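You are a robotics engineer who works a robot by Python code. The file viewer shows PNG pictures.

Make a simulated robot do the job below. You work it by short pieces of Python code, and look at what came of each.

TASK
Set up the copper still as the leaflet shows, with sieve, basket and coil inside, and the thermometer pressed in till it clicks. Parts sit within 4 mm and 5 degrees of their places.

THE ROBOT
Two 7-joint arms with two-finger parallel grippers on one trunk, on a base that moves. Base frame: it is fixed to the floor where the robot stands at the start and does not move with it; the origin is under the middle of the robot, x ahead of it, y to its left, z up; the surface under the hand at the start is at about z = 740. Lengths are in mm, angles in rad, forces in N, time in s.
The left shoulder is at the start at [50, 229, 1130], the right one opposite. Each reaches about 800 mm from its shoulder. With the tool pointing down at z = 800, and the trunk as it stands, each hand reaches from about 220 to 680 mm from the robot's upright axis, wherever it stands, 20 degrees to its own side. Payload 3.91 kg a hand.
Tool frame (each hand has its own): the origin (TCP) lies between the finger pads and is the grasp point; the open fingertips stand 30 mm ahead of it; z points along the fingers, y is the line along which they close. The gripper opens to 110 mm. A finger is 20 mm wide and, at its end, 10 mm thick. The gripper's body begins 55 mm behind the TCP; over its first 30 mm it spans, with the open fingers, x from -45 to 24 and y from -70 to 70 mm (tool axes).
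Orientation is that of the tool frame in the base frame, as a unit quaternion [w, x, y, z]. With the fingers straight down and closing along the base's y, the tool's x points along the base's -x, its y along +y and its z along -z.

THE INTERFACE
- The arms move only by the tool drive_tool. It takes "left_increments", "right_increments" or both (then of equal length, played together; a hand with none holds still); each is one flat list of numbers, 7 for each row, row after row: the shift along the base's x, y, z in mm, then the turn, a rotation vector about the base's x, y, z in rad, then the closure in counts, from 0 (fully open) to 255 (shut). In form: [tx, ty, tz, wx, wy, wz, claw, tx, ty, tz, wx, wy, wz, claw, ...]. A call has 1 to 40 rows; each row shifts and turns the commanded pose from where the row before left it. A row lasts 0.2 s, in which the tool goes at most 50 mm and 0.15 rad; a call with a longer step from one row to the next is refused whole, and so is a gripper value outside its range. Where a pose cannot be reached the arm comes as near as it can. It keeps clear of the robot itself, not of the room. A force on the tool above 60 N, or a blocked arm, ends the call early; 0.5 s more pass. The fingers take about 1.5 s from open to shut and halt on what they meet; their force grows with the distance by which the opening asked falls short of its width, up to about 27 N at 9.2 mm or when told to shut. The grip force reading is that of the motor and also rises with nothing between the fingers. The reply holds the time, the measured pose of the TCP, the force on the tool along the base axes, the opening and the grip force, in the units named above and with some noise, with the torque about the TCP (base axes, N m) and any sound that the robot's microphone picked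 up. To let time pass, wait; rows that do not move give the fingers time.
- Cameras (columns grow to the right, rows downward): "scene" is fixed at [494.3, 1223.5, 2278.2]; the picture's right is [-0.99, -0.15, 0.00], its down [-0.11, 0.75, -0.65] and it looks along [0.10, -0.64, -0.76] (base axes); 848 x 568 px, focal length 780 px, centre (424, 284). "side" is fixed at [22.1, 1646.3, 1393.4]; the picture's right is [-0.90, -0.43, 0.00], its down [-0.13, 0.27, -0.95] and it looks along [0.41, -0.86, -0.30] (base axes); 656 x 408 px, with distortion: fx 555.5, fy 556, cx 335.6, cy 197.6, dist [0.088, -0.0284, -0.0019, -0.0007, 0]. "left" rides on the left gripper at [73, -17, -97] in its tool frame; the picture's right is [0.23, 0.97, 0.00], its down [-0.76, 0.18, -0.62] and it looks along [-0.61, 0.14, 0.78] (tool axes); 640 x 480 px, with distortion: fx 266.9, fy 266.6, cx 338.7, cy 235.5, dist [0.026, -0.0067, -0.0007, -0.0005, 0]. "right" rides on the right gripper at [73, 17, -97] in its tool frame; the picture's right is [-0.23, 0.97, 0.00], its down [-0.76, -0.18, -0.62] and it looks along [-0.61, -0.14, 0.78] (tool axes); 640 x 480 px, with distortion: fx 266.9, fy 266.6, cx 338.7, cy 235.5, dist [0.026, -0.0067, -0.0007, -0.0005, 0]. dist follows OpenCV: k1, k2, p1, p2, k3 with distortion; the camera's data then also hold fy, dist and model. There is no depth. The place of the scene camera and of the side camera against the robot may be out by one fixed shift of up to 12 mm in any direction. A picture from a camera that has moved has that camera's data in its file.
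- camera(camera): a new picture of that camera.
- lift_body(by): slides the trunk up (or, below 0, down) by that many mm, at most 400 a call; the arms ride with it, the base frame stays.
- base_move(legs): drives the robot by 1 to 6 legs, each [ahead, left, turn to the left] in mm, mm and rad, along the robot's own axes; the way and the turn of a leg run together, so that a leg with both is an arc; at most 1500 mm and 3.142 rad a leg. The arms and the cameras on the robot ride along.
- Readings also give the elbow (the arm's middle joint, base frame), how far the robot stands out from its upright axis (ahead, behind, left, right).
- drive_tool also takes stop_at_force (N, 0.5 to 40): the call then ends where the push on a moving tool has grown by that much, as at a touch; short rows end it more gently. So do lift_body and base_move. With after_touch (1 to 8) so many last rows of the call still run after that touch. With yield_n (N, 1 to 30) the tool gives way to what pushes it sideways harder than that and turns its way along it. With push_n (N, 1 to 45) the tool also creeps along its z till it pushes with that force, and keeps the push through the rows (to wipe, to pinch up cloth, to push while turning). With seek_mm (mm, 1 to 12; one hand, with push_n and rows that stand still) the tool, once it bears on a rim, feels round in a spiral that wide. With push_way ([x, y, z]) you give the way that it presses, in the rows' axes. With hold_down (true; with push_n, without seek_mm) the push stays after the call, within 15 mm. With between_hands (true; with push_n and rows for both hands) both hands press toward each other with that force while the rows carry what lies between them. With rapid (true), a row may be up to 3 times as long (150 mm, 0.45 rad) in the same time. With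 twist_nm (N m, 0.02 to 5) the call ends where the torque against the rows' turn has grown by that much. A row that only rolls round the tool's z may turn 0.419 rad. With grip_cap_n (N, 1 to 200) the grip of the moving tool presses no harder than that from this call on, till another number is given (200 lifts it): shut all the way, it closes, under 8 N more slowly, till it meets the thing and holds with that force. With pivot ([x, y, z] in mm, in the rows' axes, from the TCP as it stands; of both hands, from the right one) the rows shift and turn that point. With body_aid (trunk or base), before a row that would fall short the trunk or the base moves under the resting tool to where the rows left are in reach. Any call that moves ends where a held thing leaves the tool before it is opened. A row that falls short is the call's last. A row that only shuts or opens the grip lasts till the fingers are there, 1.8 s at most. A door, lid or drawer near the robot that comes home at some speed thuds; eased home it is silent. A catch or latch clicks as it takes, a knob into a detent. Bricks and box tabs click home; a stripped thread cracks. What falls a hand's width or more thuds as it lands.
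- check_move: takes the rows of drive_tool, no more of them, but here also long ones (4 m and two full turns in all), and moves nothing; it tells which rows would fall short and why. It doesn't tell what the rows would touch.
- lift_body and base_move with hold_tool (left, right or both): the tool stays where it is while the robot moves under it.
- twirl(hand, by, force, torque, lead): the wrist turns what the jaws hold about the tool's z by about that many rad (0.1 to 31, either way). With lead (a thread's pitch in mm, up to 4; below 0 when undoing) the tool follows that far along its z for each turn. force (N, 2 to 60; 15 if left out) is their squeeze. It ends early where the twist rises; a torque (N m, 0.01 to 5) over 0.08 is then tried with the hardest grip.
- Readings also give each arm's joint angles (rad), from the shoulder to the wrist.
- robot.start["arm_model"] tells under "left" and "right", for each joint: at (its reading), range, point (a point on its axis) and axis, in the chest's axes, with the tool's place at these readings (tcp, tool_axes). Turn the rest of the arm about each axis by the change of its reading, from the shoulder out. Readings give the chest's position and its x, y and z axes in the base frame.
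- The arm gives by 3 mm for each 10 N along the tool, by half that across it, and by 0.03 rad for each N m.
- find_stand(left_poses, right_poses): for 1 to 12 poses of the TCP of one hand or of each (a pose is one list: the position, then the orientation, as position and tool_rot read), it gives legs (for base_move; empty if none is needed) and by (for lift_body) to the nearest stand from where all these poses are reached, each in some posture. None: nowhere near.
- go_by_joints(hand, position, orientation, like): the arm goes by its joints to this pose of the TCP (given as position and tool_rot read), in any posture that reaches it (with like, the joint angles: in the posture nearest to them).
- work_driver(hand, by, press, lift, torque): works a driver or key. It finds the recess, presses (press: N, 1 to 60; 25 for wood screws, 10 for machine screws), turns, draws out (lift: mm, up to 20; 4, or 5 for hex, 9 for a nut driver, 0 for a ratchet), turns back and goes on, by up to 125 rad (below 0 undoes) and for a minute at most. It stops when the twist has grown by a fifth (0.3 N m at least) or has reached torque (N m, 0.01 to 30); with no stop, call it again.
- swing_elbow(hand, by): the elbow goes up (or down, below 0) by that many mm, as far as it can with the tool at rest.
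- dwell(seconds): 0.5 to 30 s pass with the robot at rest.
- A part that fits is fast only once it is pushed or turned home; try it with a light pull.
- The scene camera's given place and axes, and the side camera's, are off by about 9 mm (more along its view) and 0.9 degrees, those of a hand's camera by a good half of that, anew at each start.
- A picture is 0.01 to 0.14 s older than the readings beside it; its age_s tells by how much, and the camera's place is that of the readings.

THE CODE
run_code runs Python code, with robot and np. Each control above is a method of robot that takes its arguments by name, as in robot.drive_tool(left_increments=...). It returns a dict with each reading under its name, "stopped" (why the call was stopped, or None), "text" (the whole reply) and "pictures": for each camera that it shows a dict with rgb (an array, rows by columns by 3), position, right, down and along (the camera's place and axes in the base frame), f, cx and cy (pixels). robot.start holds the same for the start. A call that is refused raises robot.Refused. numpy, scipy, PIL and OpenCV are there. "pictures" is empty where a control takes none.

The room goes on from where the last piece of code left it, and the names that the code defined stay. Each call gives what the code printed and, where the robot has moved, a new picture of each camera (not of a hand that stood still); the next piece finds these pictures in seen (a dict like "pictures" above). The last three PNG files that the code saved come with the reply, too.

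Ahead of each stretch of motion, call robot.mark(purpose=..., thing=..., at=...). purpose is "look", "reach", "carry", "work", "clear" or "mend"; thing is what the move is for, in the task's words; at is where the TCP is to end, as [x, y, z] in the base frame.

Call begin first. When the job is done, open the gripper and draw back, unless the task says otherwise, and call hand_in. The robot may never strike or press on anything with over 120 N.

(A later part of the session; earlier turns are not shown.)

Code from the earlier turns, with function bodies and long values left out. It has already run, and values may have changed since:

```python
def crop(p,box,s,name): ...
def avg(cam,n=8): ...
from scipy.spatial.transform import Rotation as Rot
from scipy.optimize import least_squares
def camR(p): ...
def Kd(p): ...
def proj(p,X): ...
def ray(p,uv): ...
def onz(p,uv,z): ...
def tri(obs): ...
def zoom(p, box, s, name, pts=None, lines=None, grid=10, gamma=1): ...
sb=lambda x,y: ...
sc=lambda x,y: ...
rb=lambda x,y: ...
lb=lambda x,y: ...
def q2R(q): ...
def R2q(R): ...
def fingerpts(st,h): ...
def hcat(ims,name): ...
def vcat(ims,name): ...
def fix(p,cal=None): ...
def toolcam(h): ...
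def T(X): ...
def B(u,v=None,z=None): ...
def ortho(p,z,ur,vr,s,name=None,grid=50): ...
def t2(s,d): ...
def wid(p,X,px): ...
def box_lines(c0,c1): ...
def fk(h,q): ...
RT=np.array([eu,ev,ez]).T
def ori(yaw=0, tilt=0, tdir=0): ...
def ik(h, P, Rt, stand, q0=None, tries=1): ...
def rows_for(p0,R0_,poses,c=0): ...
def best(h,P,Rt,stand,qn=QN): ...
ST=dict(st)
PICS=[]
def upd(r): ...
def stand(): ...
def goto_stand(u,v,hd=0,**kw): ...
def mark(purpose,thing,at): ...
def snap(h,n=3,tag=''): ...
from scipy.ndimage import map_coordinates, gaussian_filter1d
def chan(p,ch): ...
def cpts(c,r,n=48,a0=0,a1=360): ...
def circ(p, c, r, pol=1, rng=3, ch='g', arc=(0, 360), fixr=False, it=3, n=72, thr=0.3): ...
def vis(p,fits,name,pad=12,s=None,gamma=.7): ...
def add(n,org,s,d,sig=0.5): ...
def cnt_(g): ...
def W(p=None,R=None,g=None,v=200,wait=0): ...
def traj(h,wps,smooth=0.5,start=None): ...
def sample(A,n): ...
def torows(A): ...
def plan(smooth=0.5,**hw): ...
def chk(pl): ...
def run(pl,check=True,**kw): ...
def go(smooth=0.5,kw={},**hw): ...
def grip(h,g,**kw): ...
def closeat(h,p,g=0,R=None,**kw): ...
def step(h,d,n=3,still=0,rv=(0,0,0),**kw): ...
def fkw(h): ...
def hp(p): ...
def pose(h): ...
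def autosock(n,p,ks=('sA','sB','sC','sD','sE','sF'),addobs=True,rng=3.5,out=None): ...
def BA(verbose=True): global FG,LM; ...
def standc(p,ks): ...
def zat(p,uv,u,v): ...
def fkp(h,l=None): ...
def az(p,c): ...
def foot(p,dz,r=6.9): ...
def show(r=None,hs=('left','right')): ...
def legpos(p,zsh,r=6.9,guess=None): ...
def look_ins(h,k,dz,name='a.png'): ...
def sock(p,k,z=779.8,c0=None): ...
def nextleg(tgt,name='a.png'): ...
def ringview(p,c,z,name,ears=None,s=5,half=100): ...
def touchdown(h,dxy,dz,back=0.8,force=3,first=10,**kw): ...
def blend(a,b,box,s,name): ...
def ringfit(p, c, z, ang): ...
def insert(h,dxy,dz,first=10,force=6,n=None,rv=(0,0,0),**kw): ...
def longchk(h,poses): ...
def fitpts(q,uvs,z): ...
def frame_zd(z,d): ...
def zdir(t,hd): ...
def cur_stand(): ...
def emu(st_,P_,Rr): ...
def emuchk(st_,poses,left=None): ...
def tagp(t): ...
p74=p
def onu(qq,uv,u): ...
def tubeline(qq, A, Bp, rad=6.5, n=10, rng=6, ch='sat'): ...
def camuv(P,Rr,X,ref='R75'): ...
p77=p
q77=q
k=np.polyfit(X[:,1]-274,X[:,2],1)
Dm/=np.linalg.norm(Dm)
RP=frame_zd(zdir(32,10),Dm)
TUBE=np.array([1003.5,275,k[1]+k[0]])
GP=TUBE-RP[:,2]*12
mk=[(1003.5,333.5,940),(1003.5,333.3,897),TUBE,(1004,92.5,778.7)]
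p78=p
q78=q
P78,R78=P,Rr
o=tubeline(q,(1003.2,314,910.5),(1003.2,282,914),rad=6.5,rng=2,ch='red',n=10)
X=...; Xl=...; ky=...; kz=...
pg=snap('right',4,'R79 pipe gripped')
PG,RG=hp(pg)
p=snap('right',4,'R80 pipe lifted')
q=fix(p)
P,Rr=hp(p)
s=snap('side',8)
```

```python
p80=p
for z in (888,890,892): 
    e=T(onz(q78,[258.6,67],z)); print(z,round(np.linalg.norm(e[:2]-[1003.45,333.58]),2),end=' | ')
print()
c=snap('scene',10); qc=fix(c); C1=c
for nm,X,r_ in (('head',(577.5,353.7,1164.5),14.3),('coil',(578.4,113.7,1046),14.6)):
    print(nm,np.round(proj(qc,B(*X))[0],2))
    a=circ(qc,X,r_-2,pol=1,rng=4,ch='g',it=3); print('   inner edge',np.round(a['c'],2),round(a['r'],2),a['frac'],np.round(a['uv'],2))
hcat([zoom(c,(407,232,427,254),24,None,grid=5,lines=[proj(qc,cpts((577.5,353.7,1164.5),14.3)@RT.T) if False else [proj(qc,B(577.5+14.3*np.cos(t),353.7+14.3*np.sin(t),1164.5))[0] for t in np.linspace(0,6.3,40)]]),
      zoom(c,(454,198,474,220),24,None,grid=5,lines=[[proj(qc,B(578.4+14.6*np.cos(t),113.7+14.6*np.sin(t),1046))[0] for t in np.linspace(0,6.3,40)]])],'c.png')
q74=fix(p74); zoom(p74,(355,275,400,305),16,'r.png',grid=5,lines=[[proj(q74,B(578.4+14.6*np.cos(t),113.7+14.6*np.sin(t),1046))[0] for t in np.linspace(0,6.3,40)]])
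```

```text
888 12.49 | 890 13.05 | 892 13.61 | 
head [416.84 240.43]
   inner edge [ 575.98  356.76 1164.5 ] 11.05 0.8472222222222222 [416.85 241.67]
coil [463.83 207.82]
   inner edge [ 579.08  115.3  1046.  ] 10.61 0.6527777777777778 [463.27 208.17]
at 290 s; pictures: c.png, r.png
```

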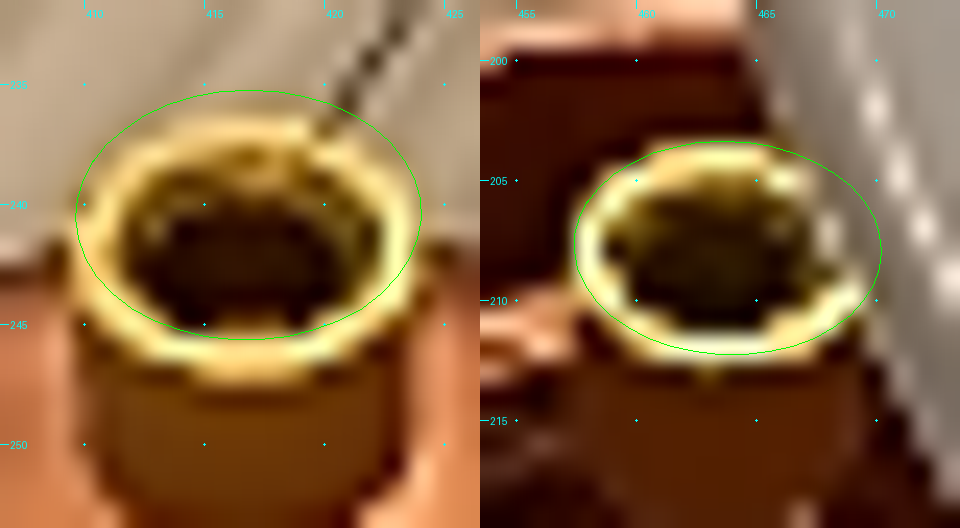

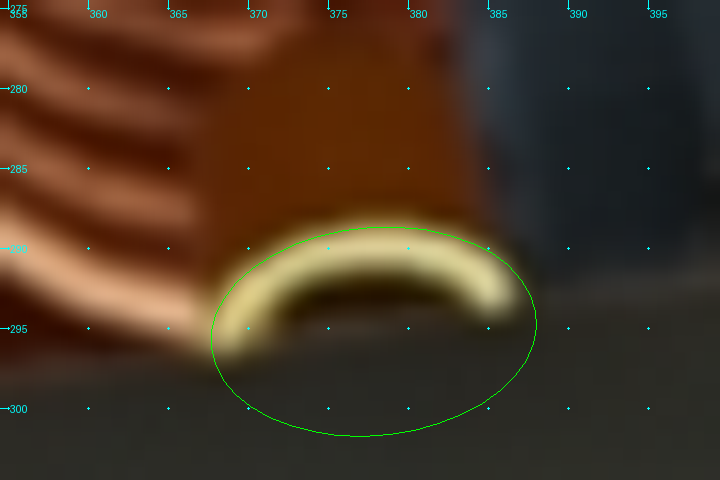

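```python
TT_h=(np.array([1003.45,333.58,938.5])-P78)@R78; TC_h=(np.array([1003.45,333.58,887.5])-P78)@R78; TS_h=(np.array([1003.45,333.58,871.5])-P78)@R78
LC_h=(np.array([1003.45,93.58,769.5])-P78)@R78; LS_h=(np.array([1003.45,93.58,753.5])-P78)@R78
RF=Rot.from_rotvec([0,0,0.0067]).as_matrix()@R78
FIN=np.array([577.3,354.0,1165])-RF@TC_h; print(FIN,FIN+RF@LC_h)
mark('carry','swan-neck pipe',FIN+[0,0,27])
r=go(0.5,right=[W((985,274,1000),R78,0,120),W((800,285,1228),RF,0,200),W(FIN+[40,0,42],RF,0,180),W(FIN+[0,0,40],RF,0,80),W(FIN+[0,0,27],RF,0,50)])
p=snap('right',4,'R81 pipe over still'); q=fix(p); P,Rr=hp(p); print(P,fkp('right'),np.round(Rot.from_matrix(Rr@RF.T).as_rotvec()*1000,1),T(ST['right_elbow']))
print('T tip',P+Rr@TS_h,'low tip',P+Rr@LS_h)
hcat([zoom(p,(200,0,420,300),3.4,None,grid=20),blend(p80,p,(220,0,420,300),3.4,None)],'r.png')
c=snap('scene',10); zoom(c,(400,180,500,270),10,'c.png',grid=10)
```

```text
[ 570.95  294.09 1201.82] [ 578.91  114.01 1047.  ]
check(22 rows): every row is in reach
right uvz [ 570.24  294.96 1229.95] zax [ 521.   89. -849.] gap 13.1 gf 26.9 F [-0.03 -0.22 -2.  ] Tq [0.12 0.04 0.01] q [2.421, 0.75, -1.536, 2.356, -1.248, 1.492, -0.026]
{'stops so far': 1}
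[ 570.24  294.96 1229.95] [ 570.62  295.29 1228.45] [-4.1  0.7 -3.5] [ 467.89  -23.38 1377.7 ]
T tip [ 576.76  354.63 1176.89] low tip [ 577.45  114.16 1059.86]
at 294 s; pictures: scene, right, side, r.png, c.png
```

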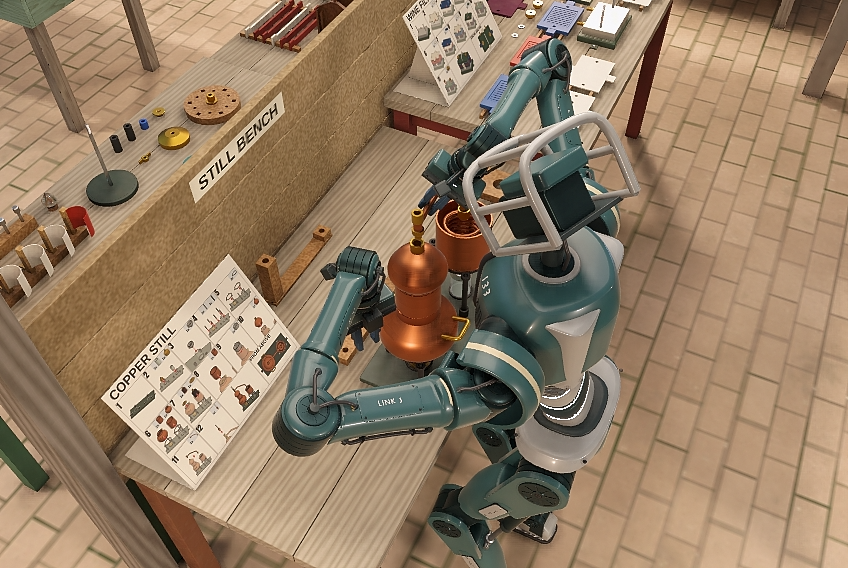

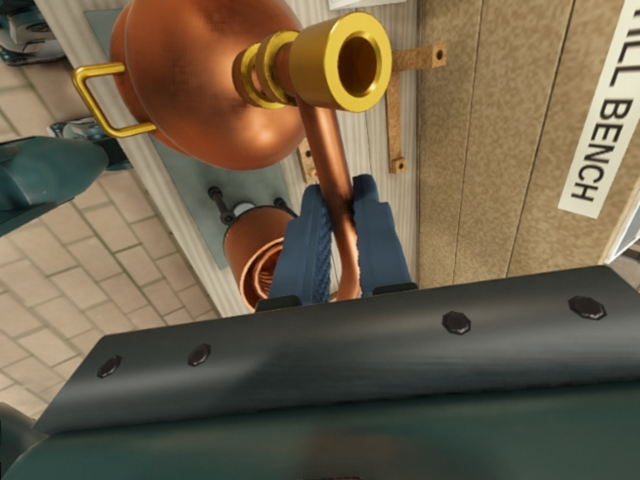

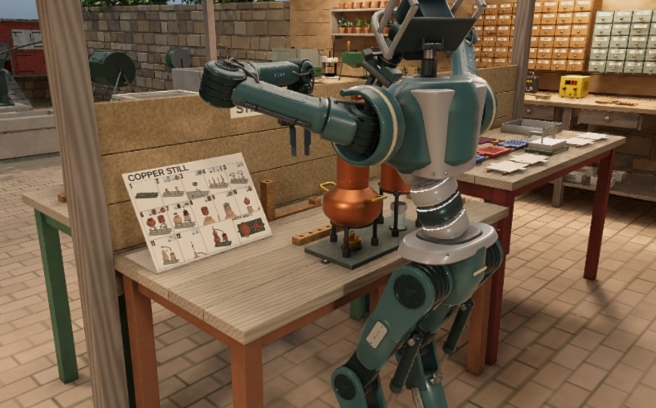

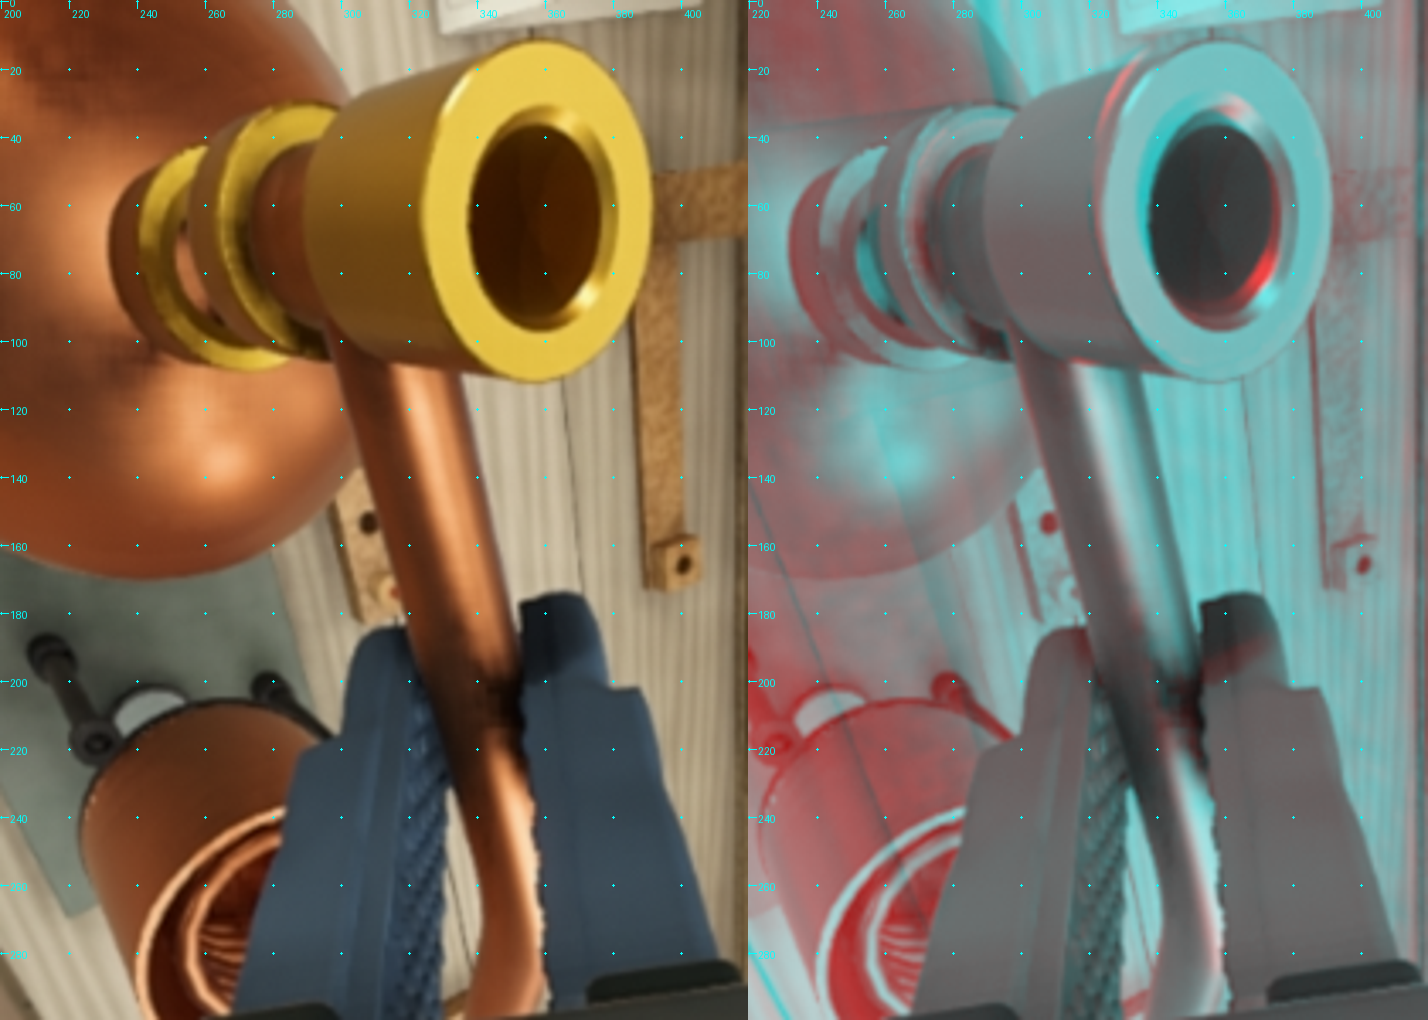

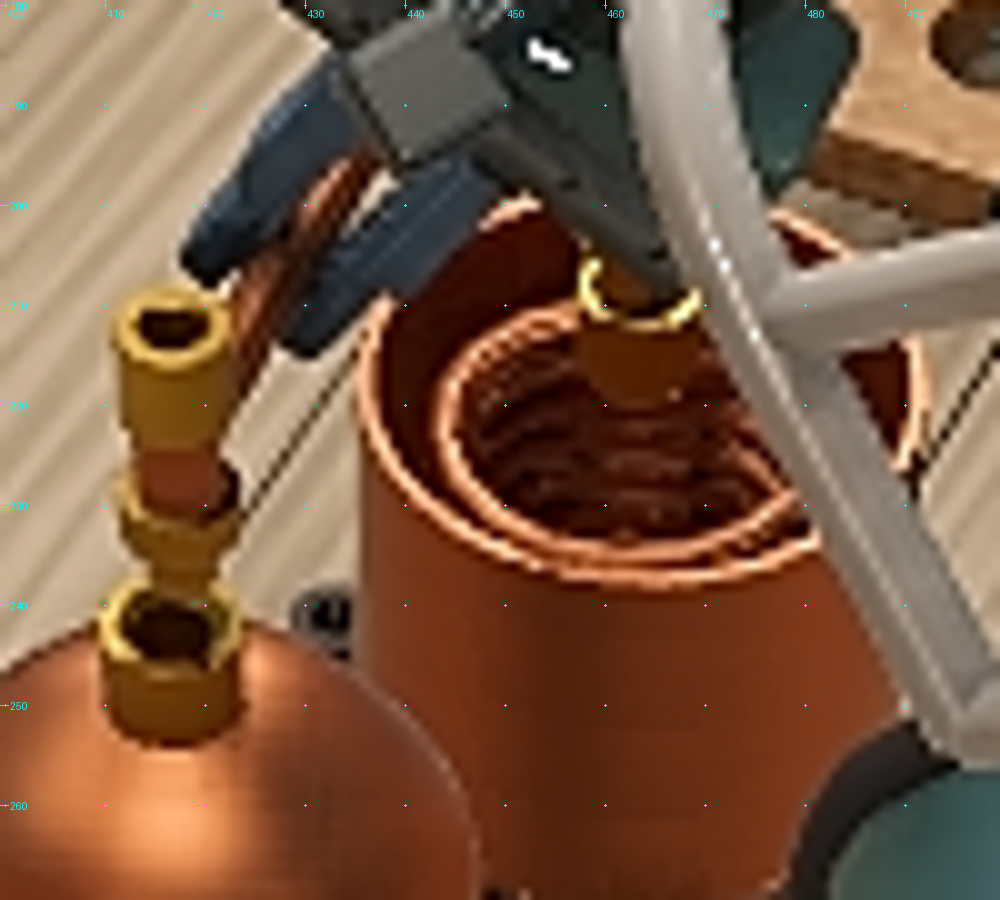

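```python
p81=p; q81=q; P81,R81=P,Rr; C2=c
# pipe model in its stand frame (as seen in R78); origin = grip point on the tube
O78=np.array([1003.45,275,914.6]); O78=P78+R78@np.array([0,0.33,12.3]); print('grip point',O78)
AX=np.array([1003.45,333.58])
def pipe_pose(x):  # x: rotvec (stand axes) and shift -> function mapping stand-frame points to tool frame
    Rm=Rot.from_rotvec(x[:3]).as_matrix()
    return lambda X: ((np.atleast_2d(X)-O78)@Rm.T+O78+x[3:]-P78)@R78
def tool2px(Xl): return proj(q78,(Xl@R78.T+P78)@RT.T)
def ring(z,r_,a0,a1,n): t=np.radians(np.linspace(a0,a1,n)); return np.c_[AX[0]+r_*np.cos(t),AX[1]+r_*np.sin(t),np.full(n,z)]
CAM78=T(q78['position'])
def sil(A,Bp,rad,side,n):
    A=np.array(A,float);Bp=np.array(Bp,float); X=A+np.linspace(0,1,n)[:,None]*(Bp-A); d=(Bp-A)/np.linalg.norm(Bp-A); w=CAM78-X; w-=np.outer(w@d,d); L=np.linalg.norm(w,axis=1,keepdims=True); w/=L; e=np.cross(d,w)
    return X+rad*(side*e*np.sqrt(1-(rad/L)**2)+w*rad/L)
tz=lambda v:O78[2]-0.1063*(v-O78[1])
CONT={'top':ring(938.5,11.5,-110,130,25),'cham':ring(938.5,7.65,110,250,10),'topnear':ring(938.3,11.5,150,230,7),'colbot':ring(887.5,12.3,150,215,7),'colside':ring(892.5,12.3,95,125,4),'colside2':ring(892.5,12.3,245,270,4),
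      'bodybot':ring(916.5,11.5,160,230,7),
      'tubeL':sil((O78[0],312,tz(312)),(O78[0],290,tz(290)),6.5,1,8),'tubeR':sil((O78[0],312,tz(312)),(O78[0],290,tz(290)),6.5,-1,8)}
def draw(pp,x,name=None,s=4,box=(230,0,410,305)):
    f=pipe_pose(x); return zoom(pp,box,s,name,grid=0,pts=np.concatenate([tool2px(f(X)) for X in CONT.values()]))
hcat([draw(p78,np.zeros(6)),draw(p81,np.zeros(6))],'r.png')
```

```text
grip point [1003.4   274.85  914.06]
at 294 s; pictures: r.png
```

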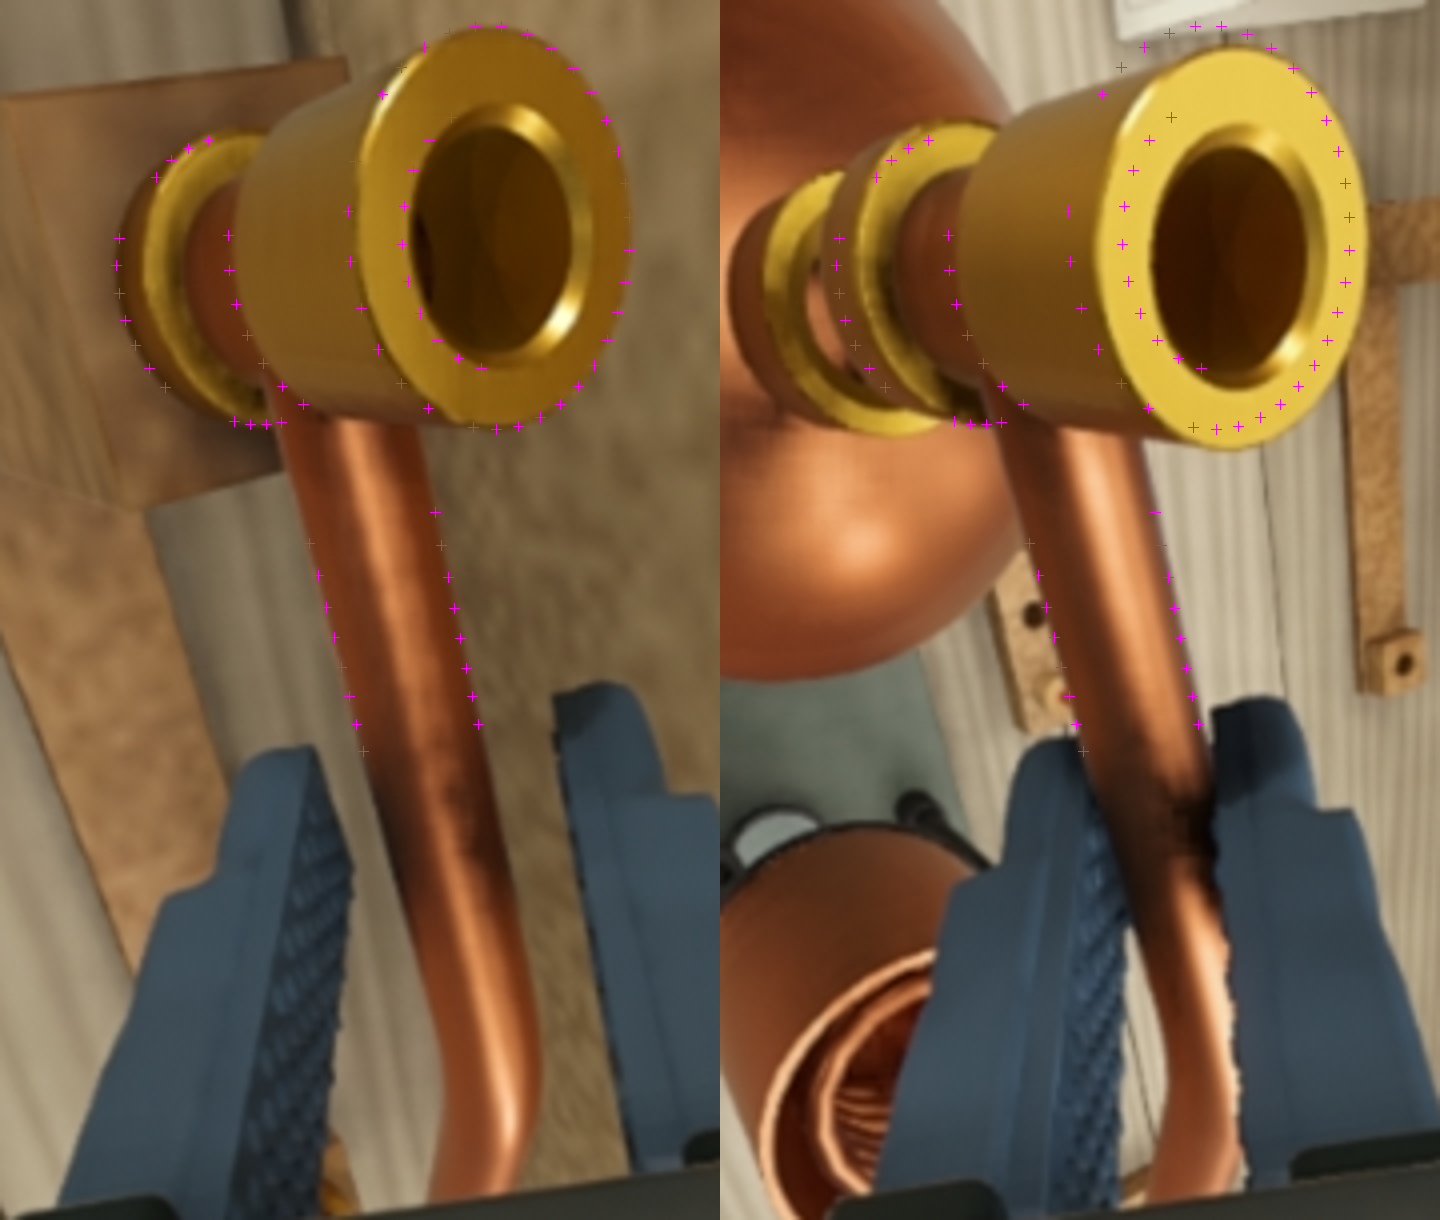

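```python
from scipy.ndimage import gaussian_filter
def edges(pp,x,rng):
    f=pipe_pose(x); im=pp['rgb'].astype(float); out=[]
    for k,X in CONT.items():
        uv=tool2px(f(X)); t=np.gradient(uv,axis=0); t/=np.linalg.norm(t,axis=1,keepdims=True); nn=np.c_[-t[:,1],t[:,0]]
        ts=np.arange(-rng-1,rng+1.01,0.1)
        for i in range(len(X)):
            pr=0
            for kk in (-1.5,0,1.5):
                pp_=uv[i]+kk*t[i]+ts[:,None]*nn[i]; pr=pr+np.array([map_coordinates(im[...,c_],[pp_[:,1],pp_[:,0]],order=1,mode='nearest') for c_ in range(3)])
            g=np.linalg.norm(gaussian_filter1d(pr,6,axis=1,order=1),axis=0); g[:10]=0; g[-10:]=0; j=g.argmax()
            out.append((k,X[i],uv[i]+ts[j]*nn[i],nn[i],ts[j],10<j<len(ts)-11))
    return out
E0=edges(p78,np.zeros(6),2.5); BIAS=np.array([e[4] for e in E0]); OK0=np.array([e[5] for e in E0])
print({k:round(np.median([e[4] for e in E0 if e[0]==k]),2) for k in CONT})
def fitpipe(pp,x0,rngs=(4,3,2.5,2.5)):
    x=np.array(x0,float)
    for rng in rngs:
        E=edges(pp,x,rng); ok=OK0&np.array([e[5] for e in E]); X=np.array([e[1] for e in E])[ok]; U=np.array([e[2] for e in E])[ok]; N=np.array([e[3] for e in E])[ok]; b=BIAS[ok]
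        def res(x): return np.r_[((U-tool2px(pipe_pose(x)(X)))*N).sum(1)-b, (x[3:]@R78)*[0.5,2,0.5]]
        s=least_squares(res,x,loss='cauchy',f_scale=0.3,x_scale=[.01]*3+[1]*3); x=s.x
    J=s.jac; cov=np.linalg.inv(J.T@J)*0.25**2
    return x,np.median(np.abs(s.fun[:-3])),ok.sum(),np.sqrt(np.diag(cov))
for nm,pp,x0 in (('R79',tagp('R79'),np.zeros(6)),('R80',p80,np.zeros(6)),('R81',p81,[0.04,0.03,0,0,0,0])):
    x,m,n,sd=fitpipe(pp,x0); print(nm,'rot deg (u,v,z)',np.round(np.degrees(x[:3]),2),'in tool',np.round(np.degrees(x[:3]@R78),2),'shift',np.round(x[3:],2),'med',round(m,2),n,'sd',np.round(np.r_[np.degrees(sd[:3]),sd[3:]],2))
X81=x; f=pipe_pose(x)
W_=lambda X:(f(X)@R81.T+P81)[0]
for nm,X in (('T top',(*AX,938.5)),('T tip',(*AX,871.5)),('low collar',(AX[0],AX[1]-240,769.5)),('low tip',(AX[0],AX[1]-240,753.5))): print(nm,np.round(W_(X),1),np.round(proj(qc,B(*W_(X)))[0],1))
for z in (1163,1165,1167):
    a=circ(q81,(577.3,354,z),14.3,pol=-1,rng=2,ch='g',arc=(120,285)); print('head socket',np.round(a['c'],2),round(a['r'],2),round(a['frac'],2))
draw(p81,x,'r.png')
zoom(C2,(445,190,480,225),28,'c.png',grid=5,gamma=.6)
```

```text
{'top': np.float64(0.2), 'cham': np.float64(-1.55), 'topnear': np.float64(-2.3), 'colbot': np.float64(0.4), 'colside': np.float64(-0.3), 'colside2': np.float64(-0.3), 'bodybot': np.float64(-1.1), 'tubeL': np.float64(0.15), 'tubeR': np.float64(-0.15)}
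R79 rot deg (u,v,z) [-0.05  0.54  0.22] in tool [ 0.56  0.11 -0.17] shift [ 0.46 -0.23  0.12] med 0.09 77 sd [0.05 0.06 0.08 0.09 0.02 0.1 ]
R80 rot deg (u,v,z) [-0.    0.68  0.37] in tool [ 0.7   0.23 -0.25] shift [ 0.48 -0.21  0.13] med 0.1 78 sd [0.11 0.07 0.1  0.1  0.04 0.13]
R81 rot deg (u,v,z) [2.36 2.06 1.41] in tool [1.88 2.87 0.22] shift [ 0.3  -0.35 -0.11] med 0.21 78 sd [0.07 0.08 0.16 0.17 0.03 0.14]
T top [ 576.6  353.5 1246.2] [416.8 210.7]
T tip [ 574.1  355.9 1179.3] [417.8 236.5]
low collar [ 576.8  119.9 1068.4] [463.7 202.5]
low tip [ 576.2  120.5 1052.4] [463.6 207.9]
head socket [ 578.21  354.23 1163.  ] 14.31 0.94
head socket [ 577.56  354.24 1165.  ] 14.12 0.94
head socket [ 576.92  354.27 1167.  ] 13.95 0.94
at 294 s; pictures: r.png, c.png
```

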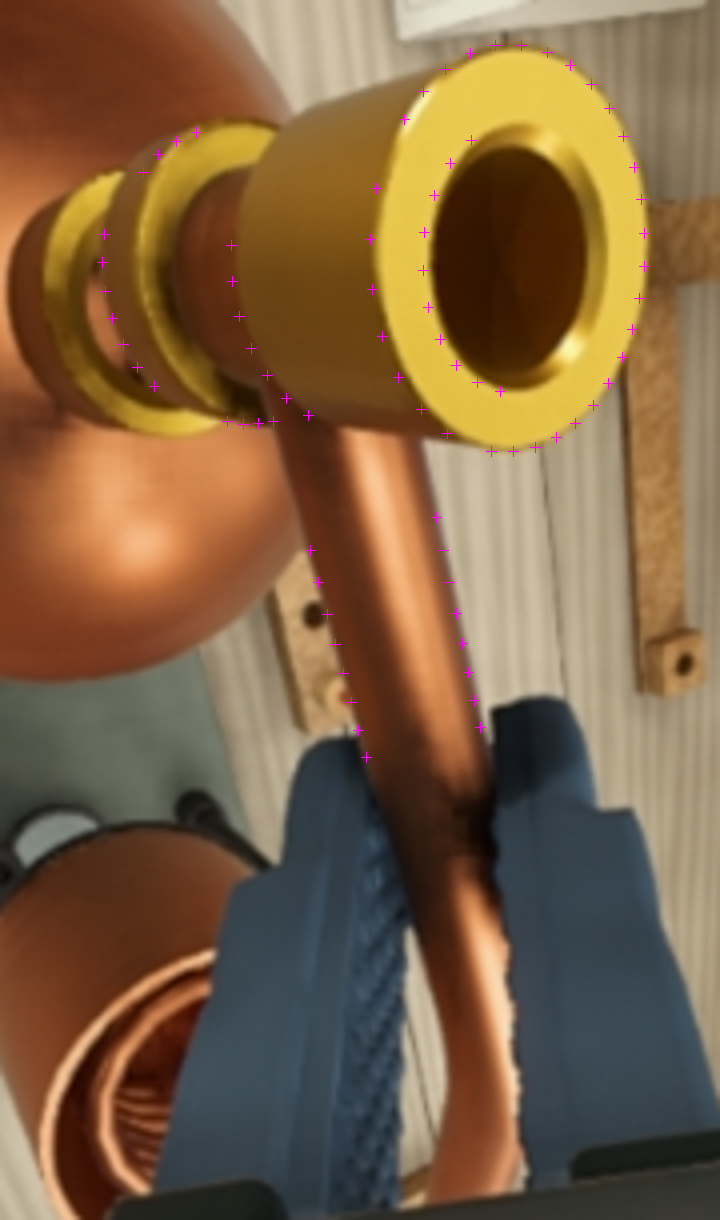

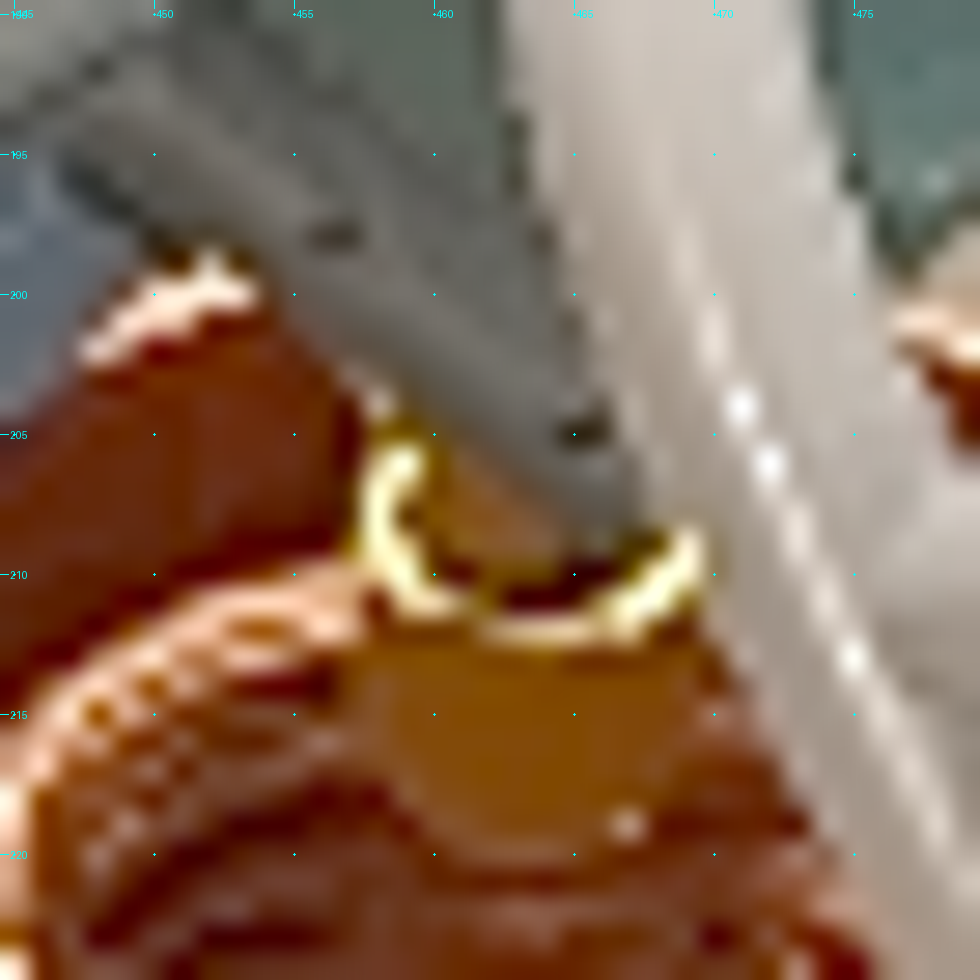

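```python
def pipe_target(x,Ttip,yaw=0.0067):
    f=pipe_pose(x); Rm=Rot.from_rotvec(x[:3]).as_matrix()
    Rt=Rot.from_rotvec([0,0,yaw]).as_matrix()@Rm.T@R78
    return np.array(Ttip)-Rt@f((*AX,871.5))[0],Rt
Pt,Rt=pipe_target(X81,(577.9,354.25,1171.5)); print(Pt-P81,np.degrees(Rot.from_matrix(Rt@R81.T).as_rotvec()))
for s_ in np.linspace(0,1,5):
    Ri=Rot.from_rotvec(s_*Rot.from_matrix(Rt@R81.T).as_rotvec()).as_matrix()@R81; Pi=P81+(Pt-P81)*s_
    print(np.round(Pi+Ri@f((*AX,871.5))[0],1),np.round(Pi+Ri@f((AX[0],AX[1]-240,753.5))[0],1))
mark('carry','swan-neck pipe',Pt)
r=step('right',Pt-P81,n=5,rv=Rot.from_matrix(Rt@R81.T).as_rotvec())
p=snap('right',4,'R82 pipe squared'); q=fix(p); P,Rr=hp(p); p82=p
x,m,n,sd=fitpipe(p,X81,(3,2.5,2.5)); X82=x; print('rot deg',np.round(np.degrees(x[:3]),2),'shift',np.round(x[3:],2),round(m,2),n)
f=pipe_pose(x); W_=lambda X:(f(X)@Rr.T+P)[0]
for nm,X in (('T top',(*AX,938.5)),('T tip',(*AX,871.5)),('low collar',(AX[0],AX[1]-240,769.5)),('low tip',(AX[0],AX[1]-240,753.5))): print(nm,np.round(W_(X),1),np.round(proj(qc,B(*W_(X)))[0],1))
for z in (1163,1165):
    a=circ(q,(577.3,354,z),14.3,pol=-1,rng=2,ch='g',arc=(120,275)); print('head socket',np.round(a['c'],2),round(a['r'],2),round(a['frac'],2))
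a=circ(q,(577.2,114.3,1019.5),65.5,pol=-1,rng=3,ch='g',arc=(100,190),fixr=True); print('bucket rim',np.round(a['c'],2),a['frac'])
draw(p,x,'r.png')
c=snap('scene',10); zoom(c,(405,190,480,255),14,'c.png',grid=5,gamma=.7)
```

```text
[ 0.62  0.33 -5.76] [-2.12 -2.11 -1.21]
[ 574.1  355.9 1179.3] [ 576.2  120.5 1052.4]
[ 575.1  355.5 1177.3] [ 577.1  118.9 1052.7]
[ 576.   355.1 1175.4] [ 577.9  117.4 1052.9]
[ 576.9  354.7 1173.4] [ 578.7  115.8 1053.2]
[ 577.9  354.2 1171.5] [ 579.5  114.3 1053.5]
right uvz [ 570.29  295.29 1223.24] zax [ 551.   47. -833.] gap 13.1 gf 26.5 F [-0.8 -1.1 -1.7] Tq [ 0.08 -0.06  0.01] q [2.443, 0.721, -1.567, 2.381, -1.285, 1.497, 0.014]
{'stops so far': 1}
rot deg [2.42 2.19 1.41] shift [ 0.2  -0.33 -0.09] 0.21 76
T top [ 577.   354.3 1237.4] [416.5 214.3]
T tip [ 576.6  354.1 1170.4] [417.1 238.7]
low collar [ 579.1  113.8 1069.1] [463.9 200.3]
low tip [ 579.   113.8 1053.1] [463.7 205.5]
head socket [ 577.19  354.72 1163.  ] 14.02 0.88
head socket [ 576.47  354.79 1165.  ] 13.82 0.88
bucket rim [ 577.34  116.17 1019.5 ] 0.9027777777777778
at 296 s; pictures: scene, right, side, r.png, c.png
```

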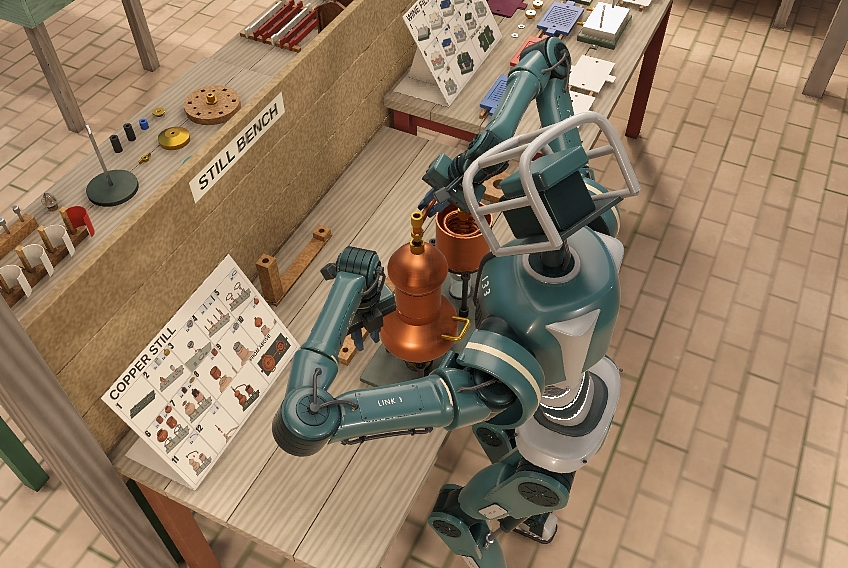

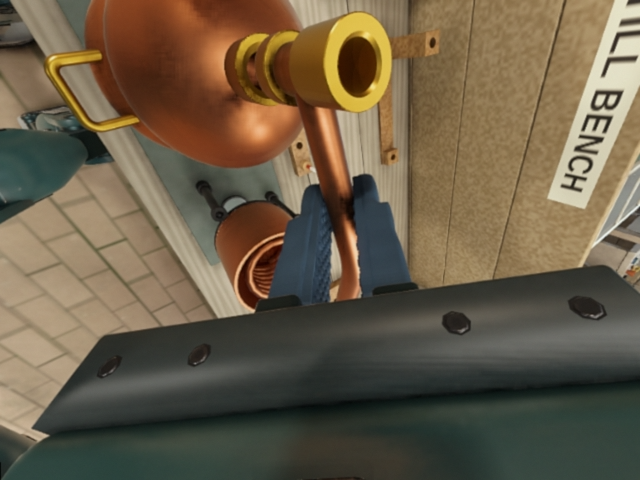

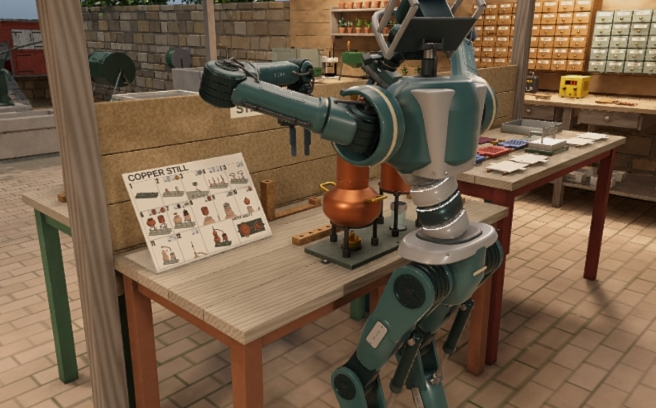

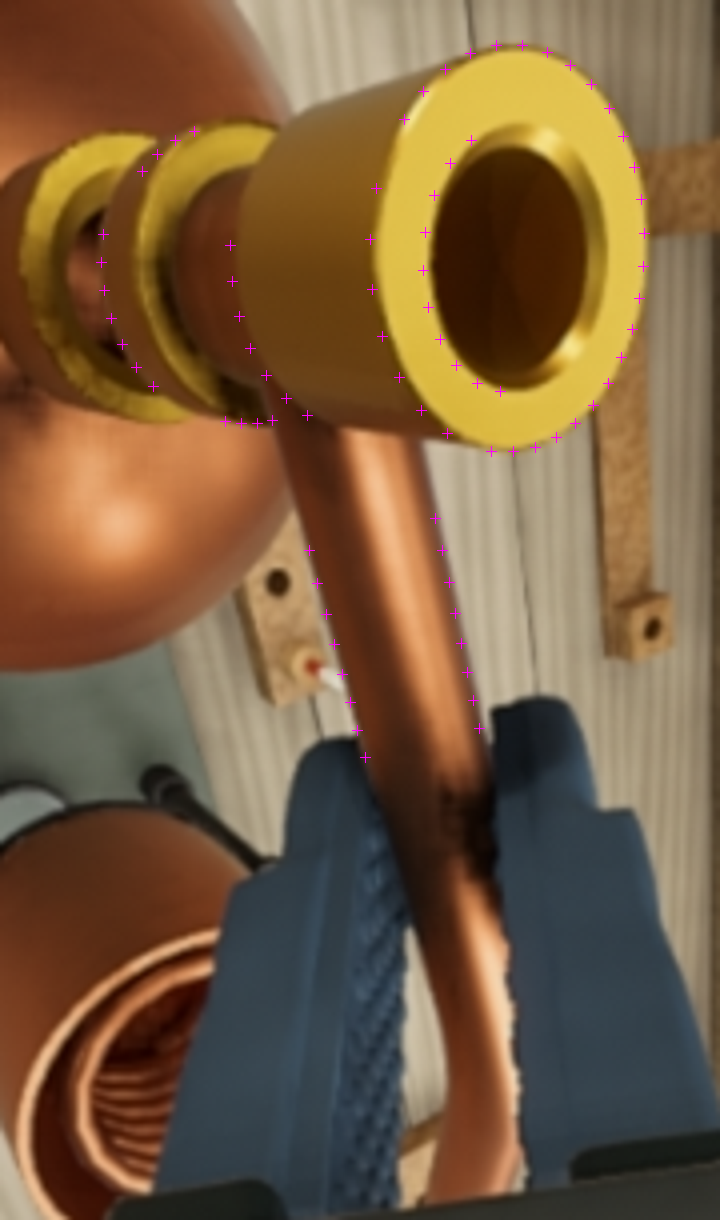

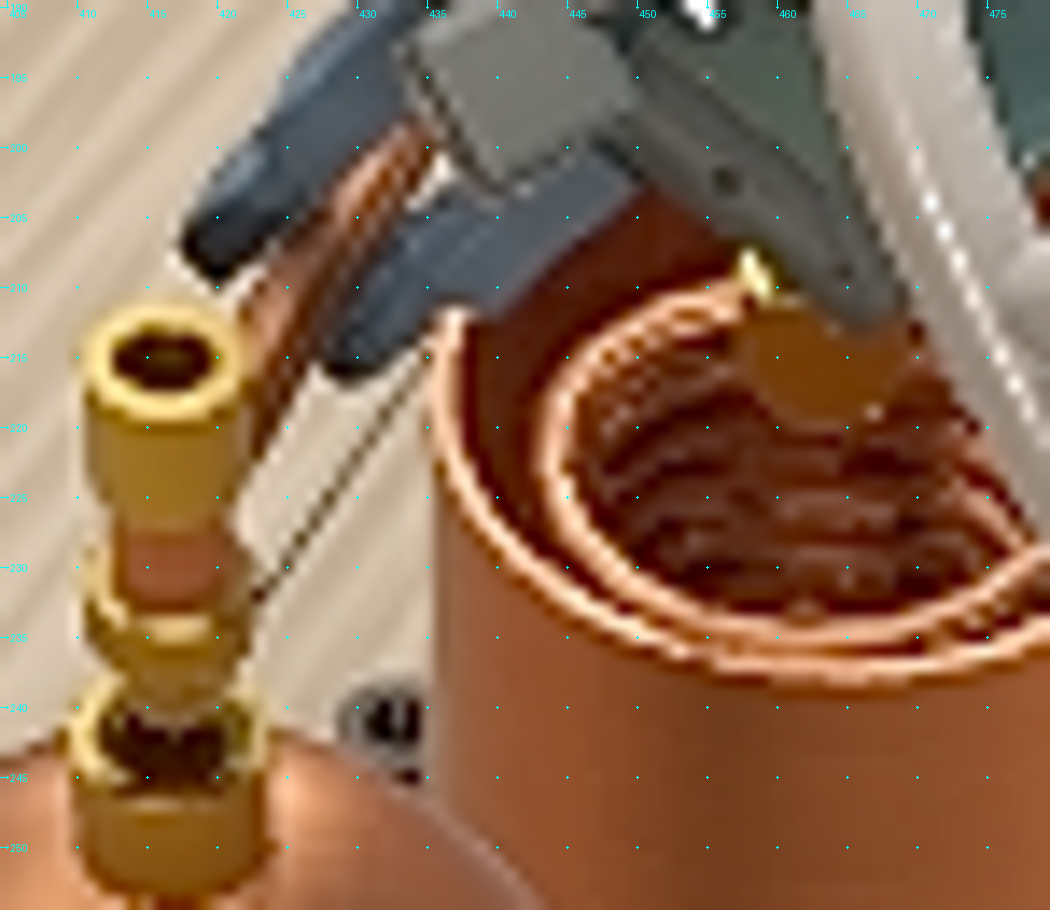

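```python
mark('carry','swan-neck pipe',P+[0.5,0.5,-23])
r=insert('right',(0.5,0.5),31,first=4,force=6,n=8)
p=snap('right',4,'R83 pipe down'); q=fix(p); P,Rr=hp(p); p83=p
x,m,n,sd=fitpipe(p,X82,(4,3,2.5,2.5)); X83=x; print('rot deg',np.round(np.degrees(x[:3]),2),'shift',np.round(x[3:],2),round(m,2),n)
f=pipe_pose(x); W_=lambda X:(f(X)@Rr.T+P)[0]
for nm,X in (('T top',(*AX,938.5)),('T collar',(*AX,887.5)),('low collar',(AX[0],AX[1]-240,769.5))): print(nm,np.round(W_(X),1),np.round(proj(qc,B(*W_(X)))[0],1))
draw(p,x,'r.png',box=(200,0,410,305))
c=snap('scene',10); zoom(c,(405,190,480,255),14,'c.png',grid=5,gamma=.7)
```

```text
STOPPED: stopped in row 10 (right hand): the force on the tool changed by as much as was asked; the
right uvz [ 570.8   294.42 1202.71] zax [ 554.   51. -831.] gap 13.1 gf 27.0 F [-0.22 -0.28  1.2 ] Tq [ 0.03 -0.01 -0.07] q [2.405, 0.716, -1.59, 2.435, -1.349, 1.468, 0.066]
{'stops so far': 1}
travel 21.6 fk [ 571.28  296.02 1200.99]
rot deg [2.17 3.13 1.04] shift [ 0.24 -0.35 -0.11] 0.2 76
T top [ 578.2  353.5 1216.9] [416.2 221.5]
T collar [ 577.3  353.4 1165.9] [417.  239.9]
low collar [ 577.   113.  1048.6] [464.6 207. ]
at 298 s; pictures: scene, right, side, r.png, c.png
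```

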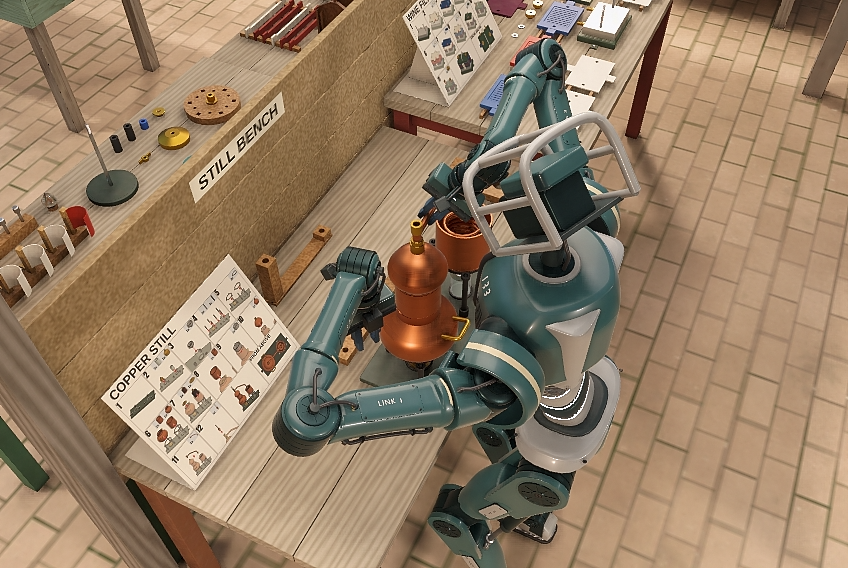

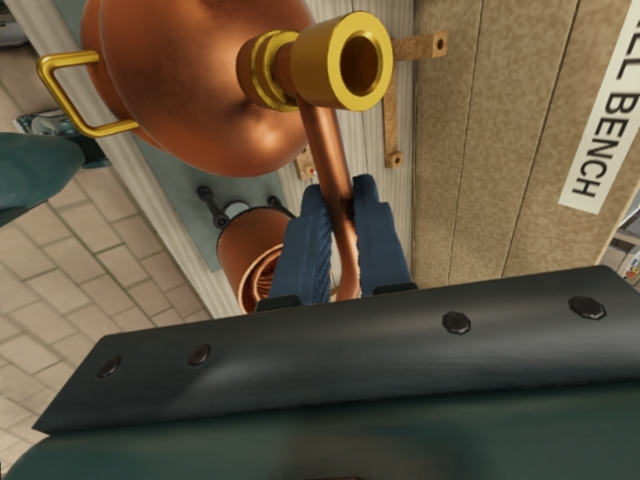

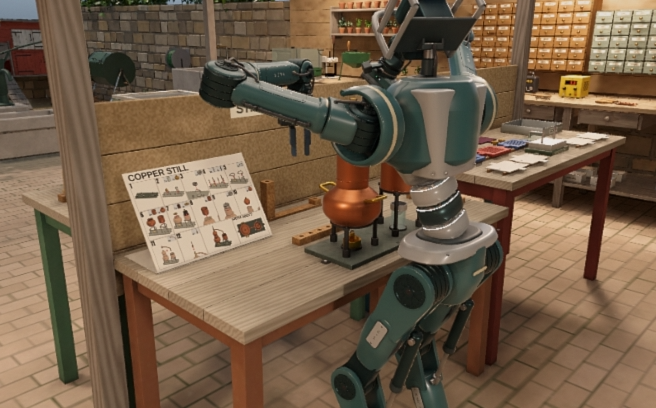

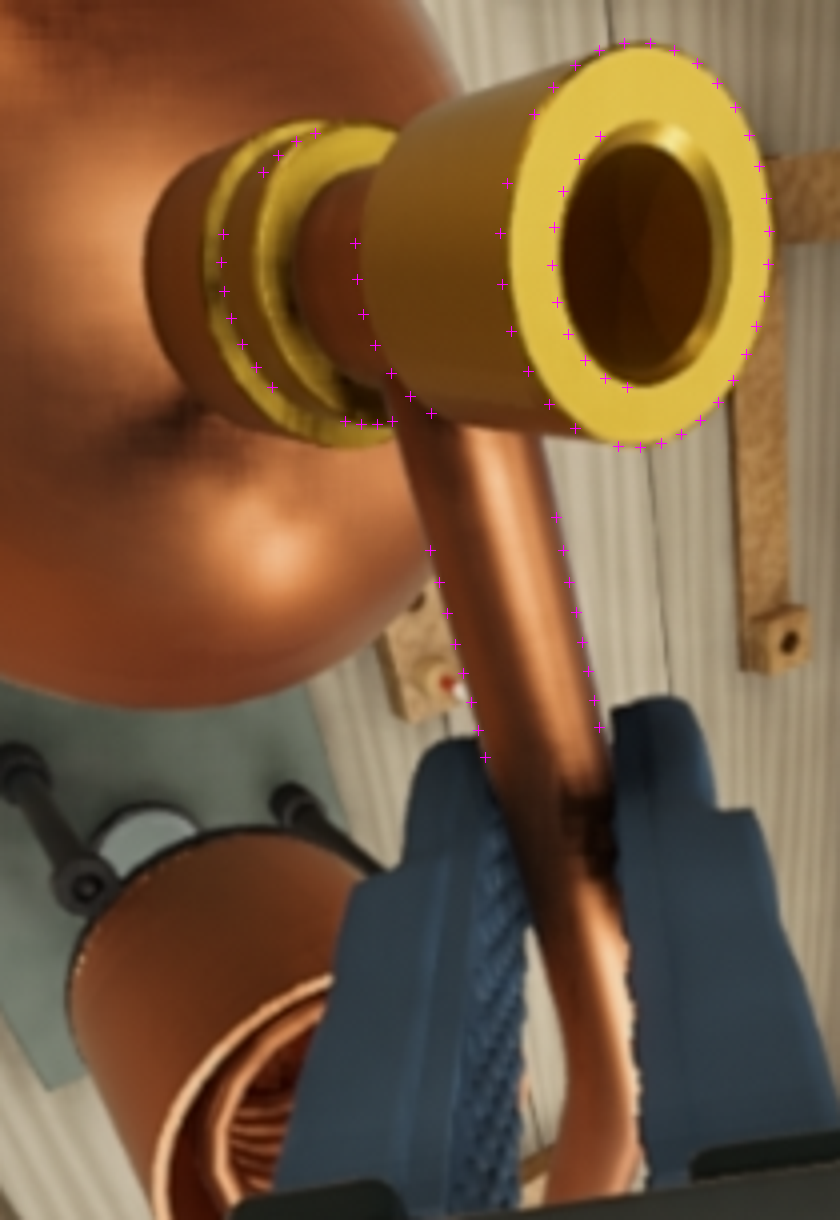

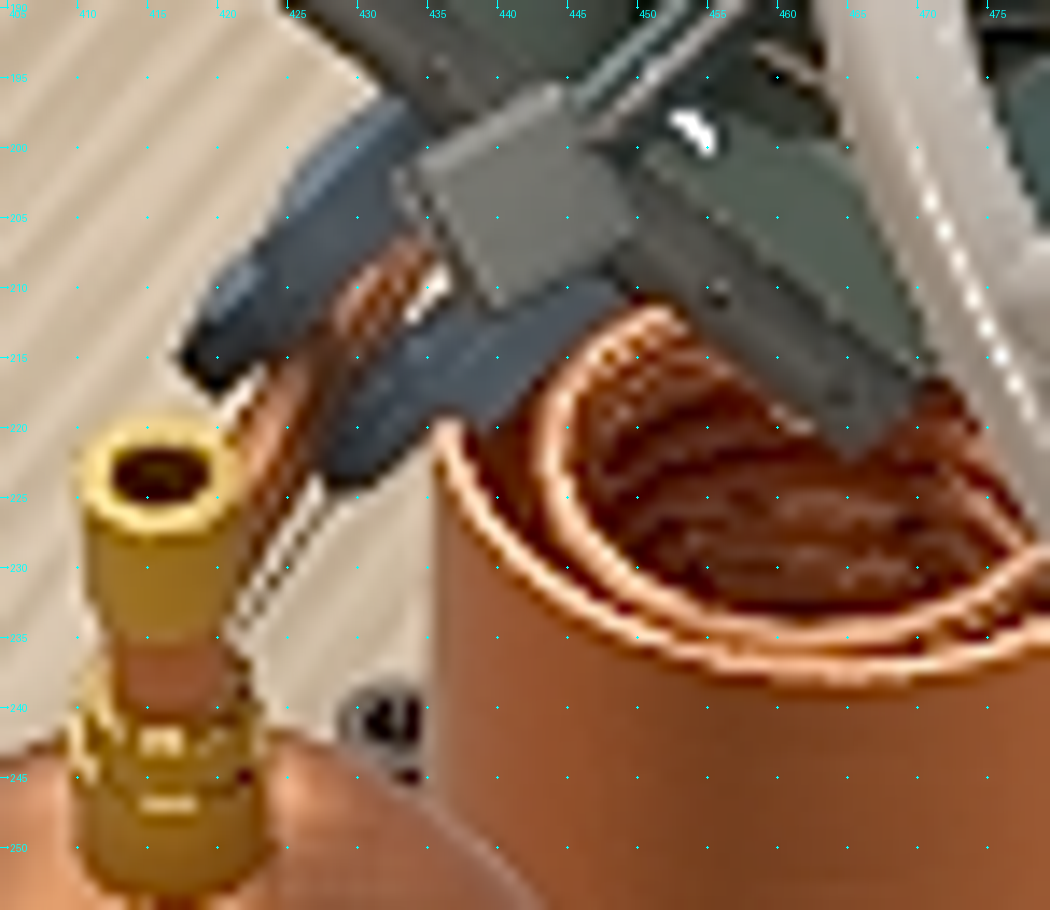

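```python
ims=[zoom(tagp('R73'),(0,0,200,90),4,None,grid=0),zoom(p77,(0,310,100,440),4,None,grid=0)]
hcat(ims,'r.png')
best_=[]
for i,pp in enumerate(PICS):
    if pp['cam']=='left':
        qq=fix(pp); 
        X=B(900,760,790); d=(X-qq['position'])@qq['along']; uv=proj(qq,X)[0]
        if d>50 and 0<uv[0]<640 and 0<uv[1]<330: best_.append((round(np.linalg.norm(X-qq['position'])),i,pp['tag'],np.round(uv)))
print(sorted(best_,key=lambda t:t[0])[:8])
zoom(tagp('Lhover'),(0,0,290,140),4.5,'l.png',grid=0)
zoom(C1,(150,380,260,490),9,'c.png',grid=0)
```

```text
[(243, 67, 'at pot', array([338., 166.])), (243, 68, 'pot gripped', array([338., 183.]))]
at 298 s; pictures: r.png, l.png, c.png
```

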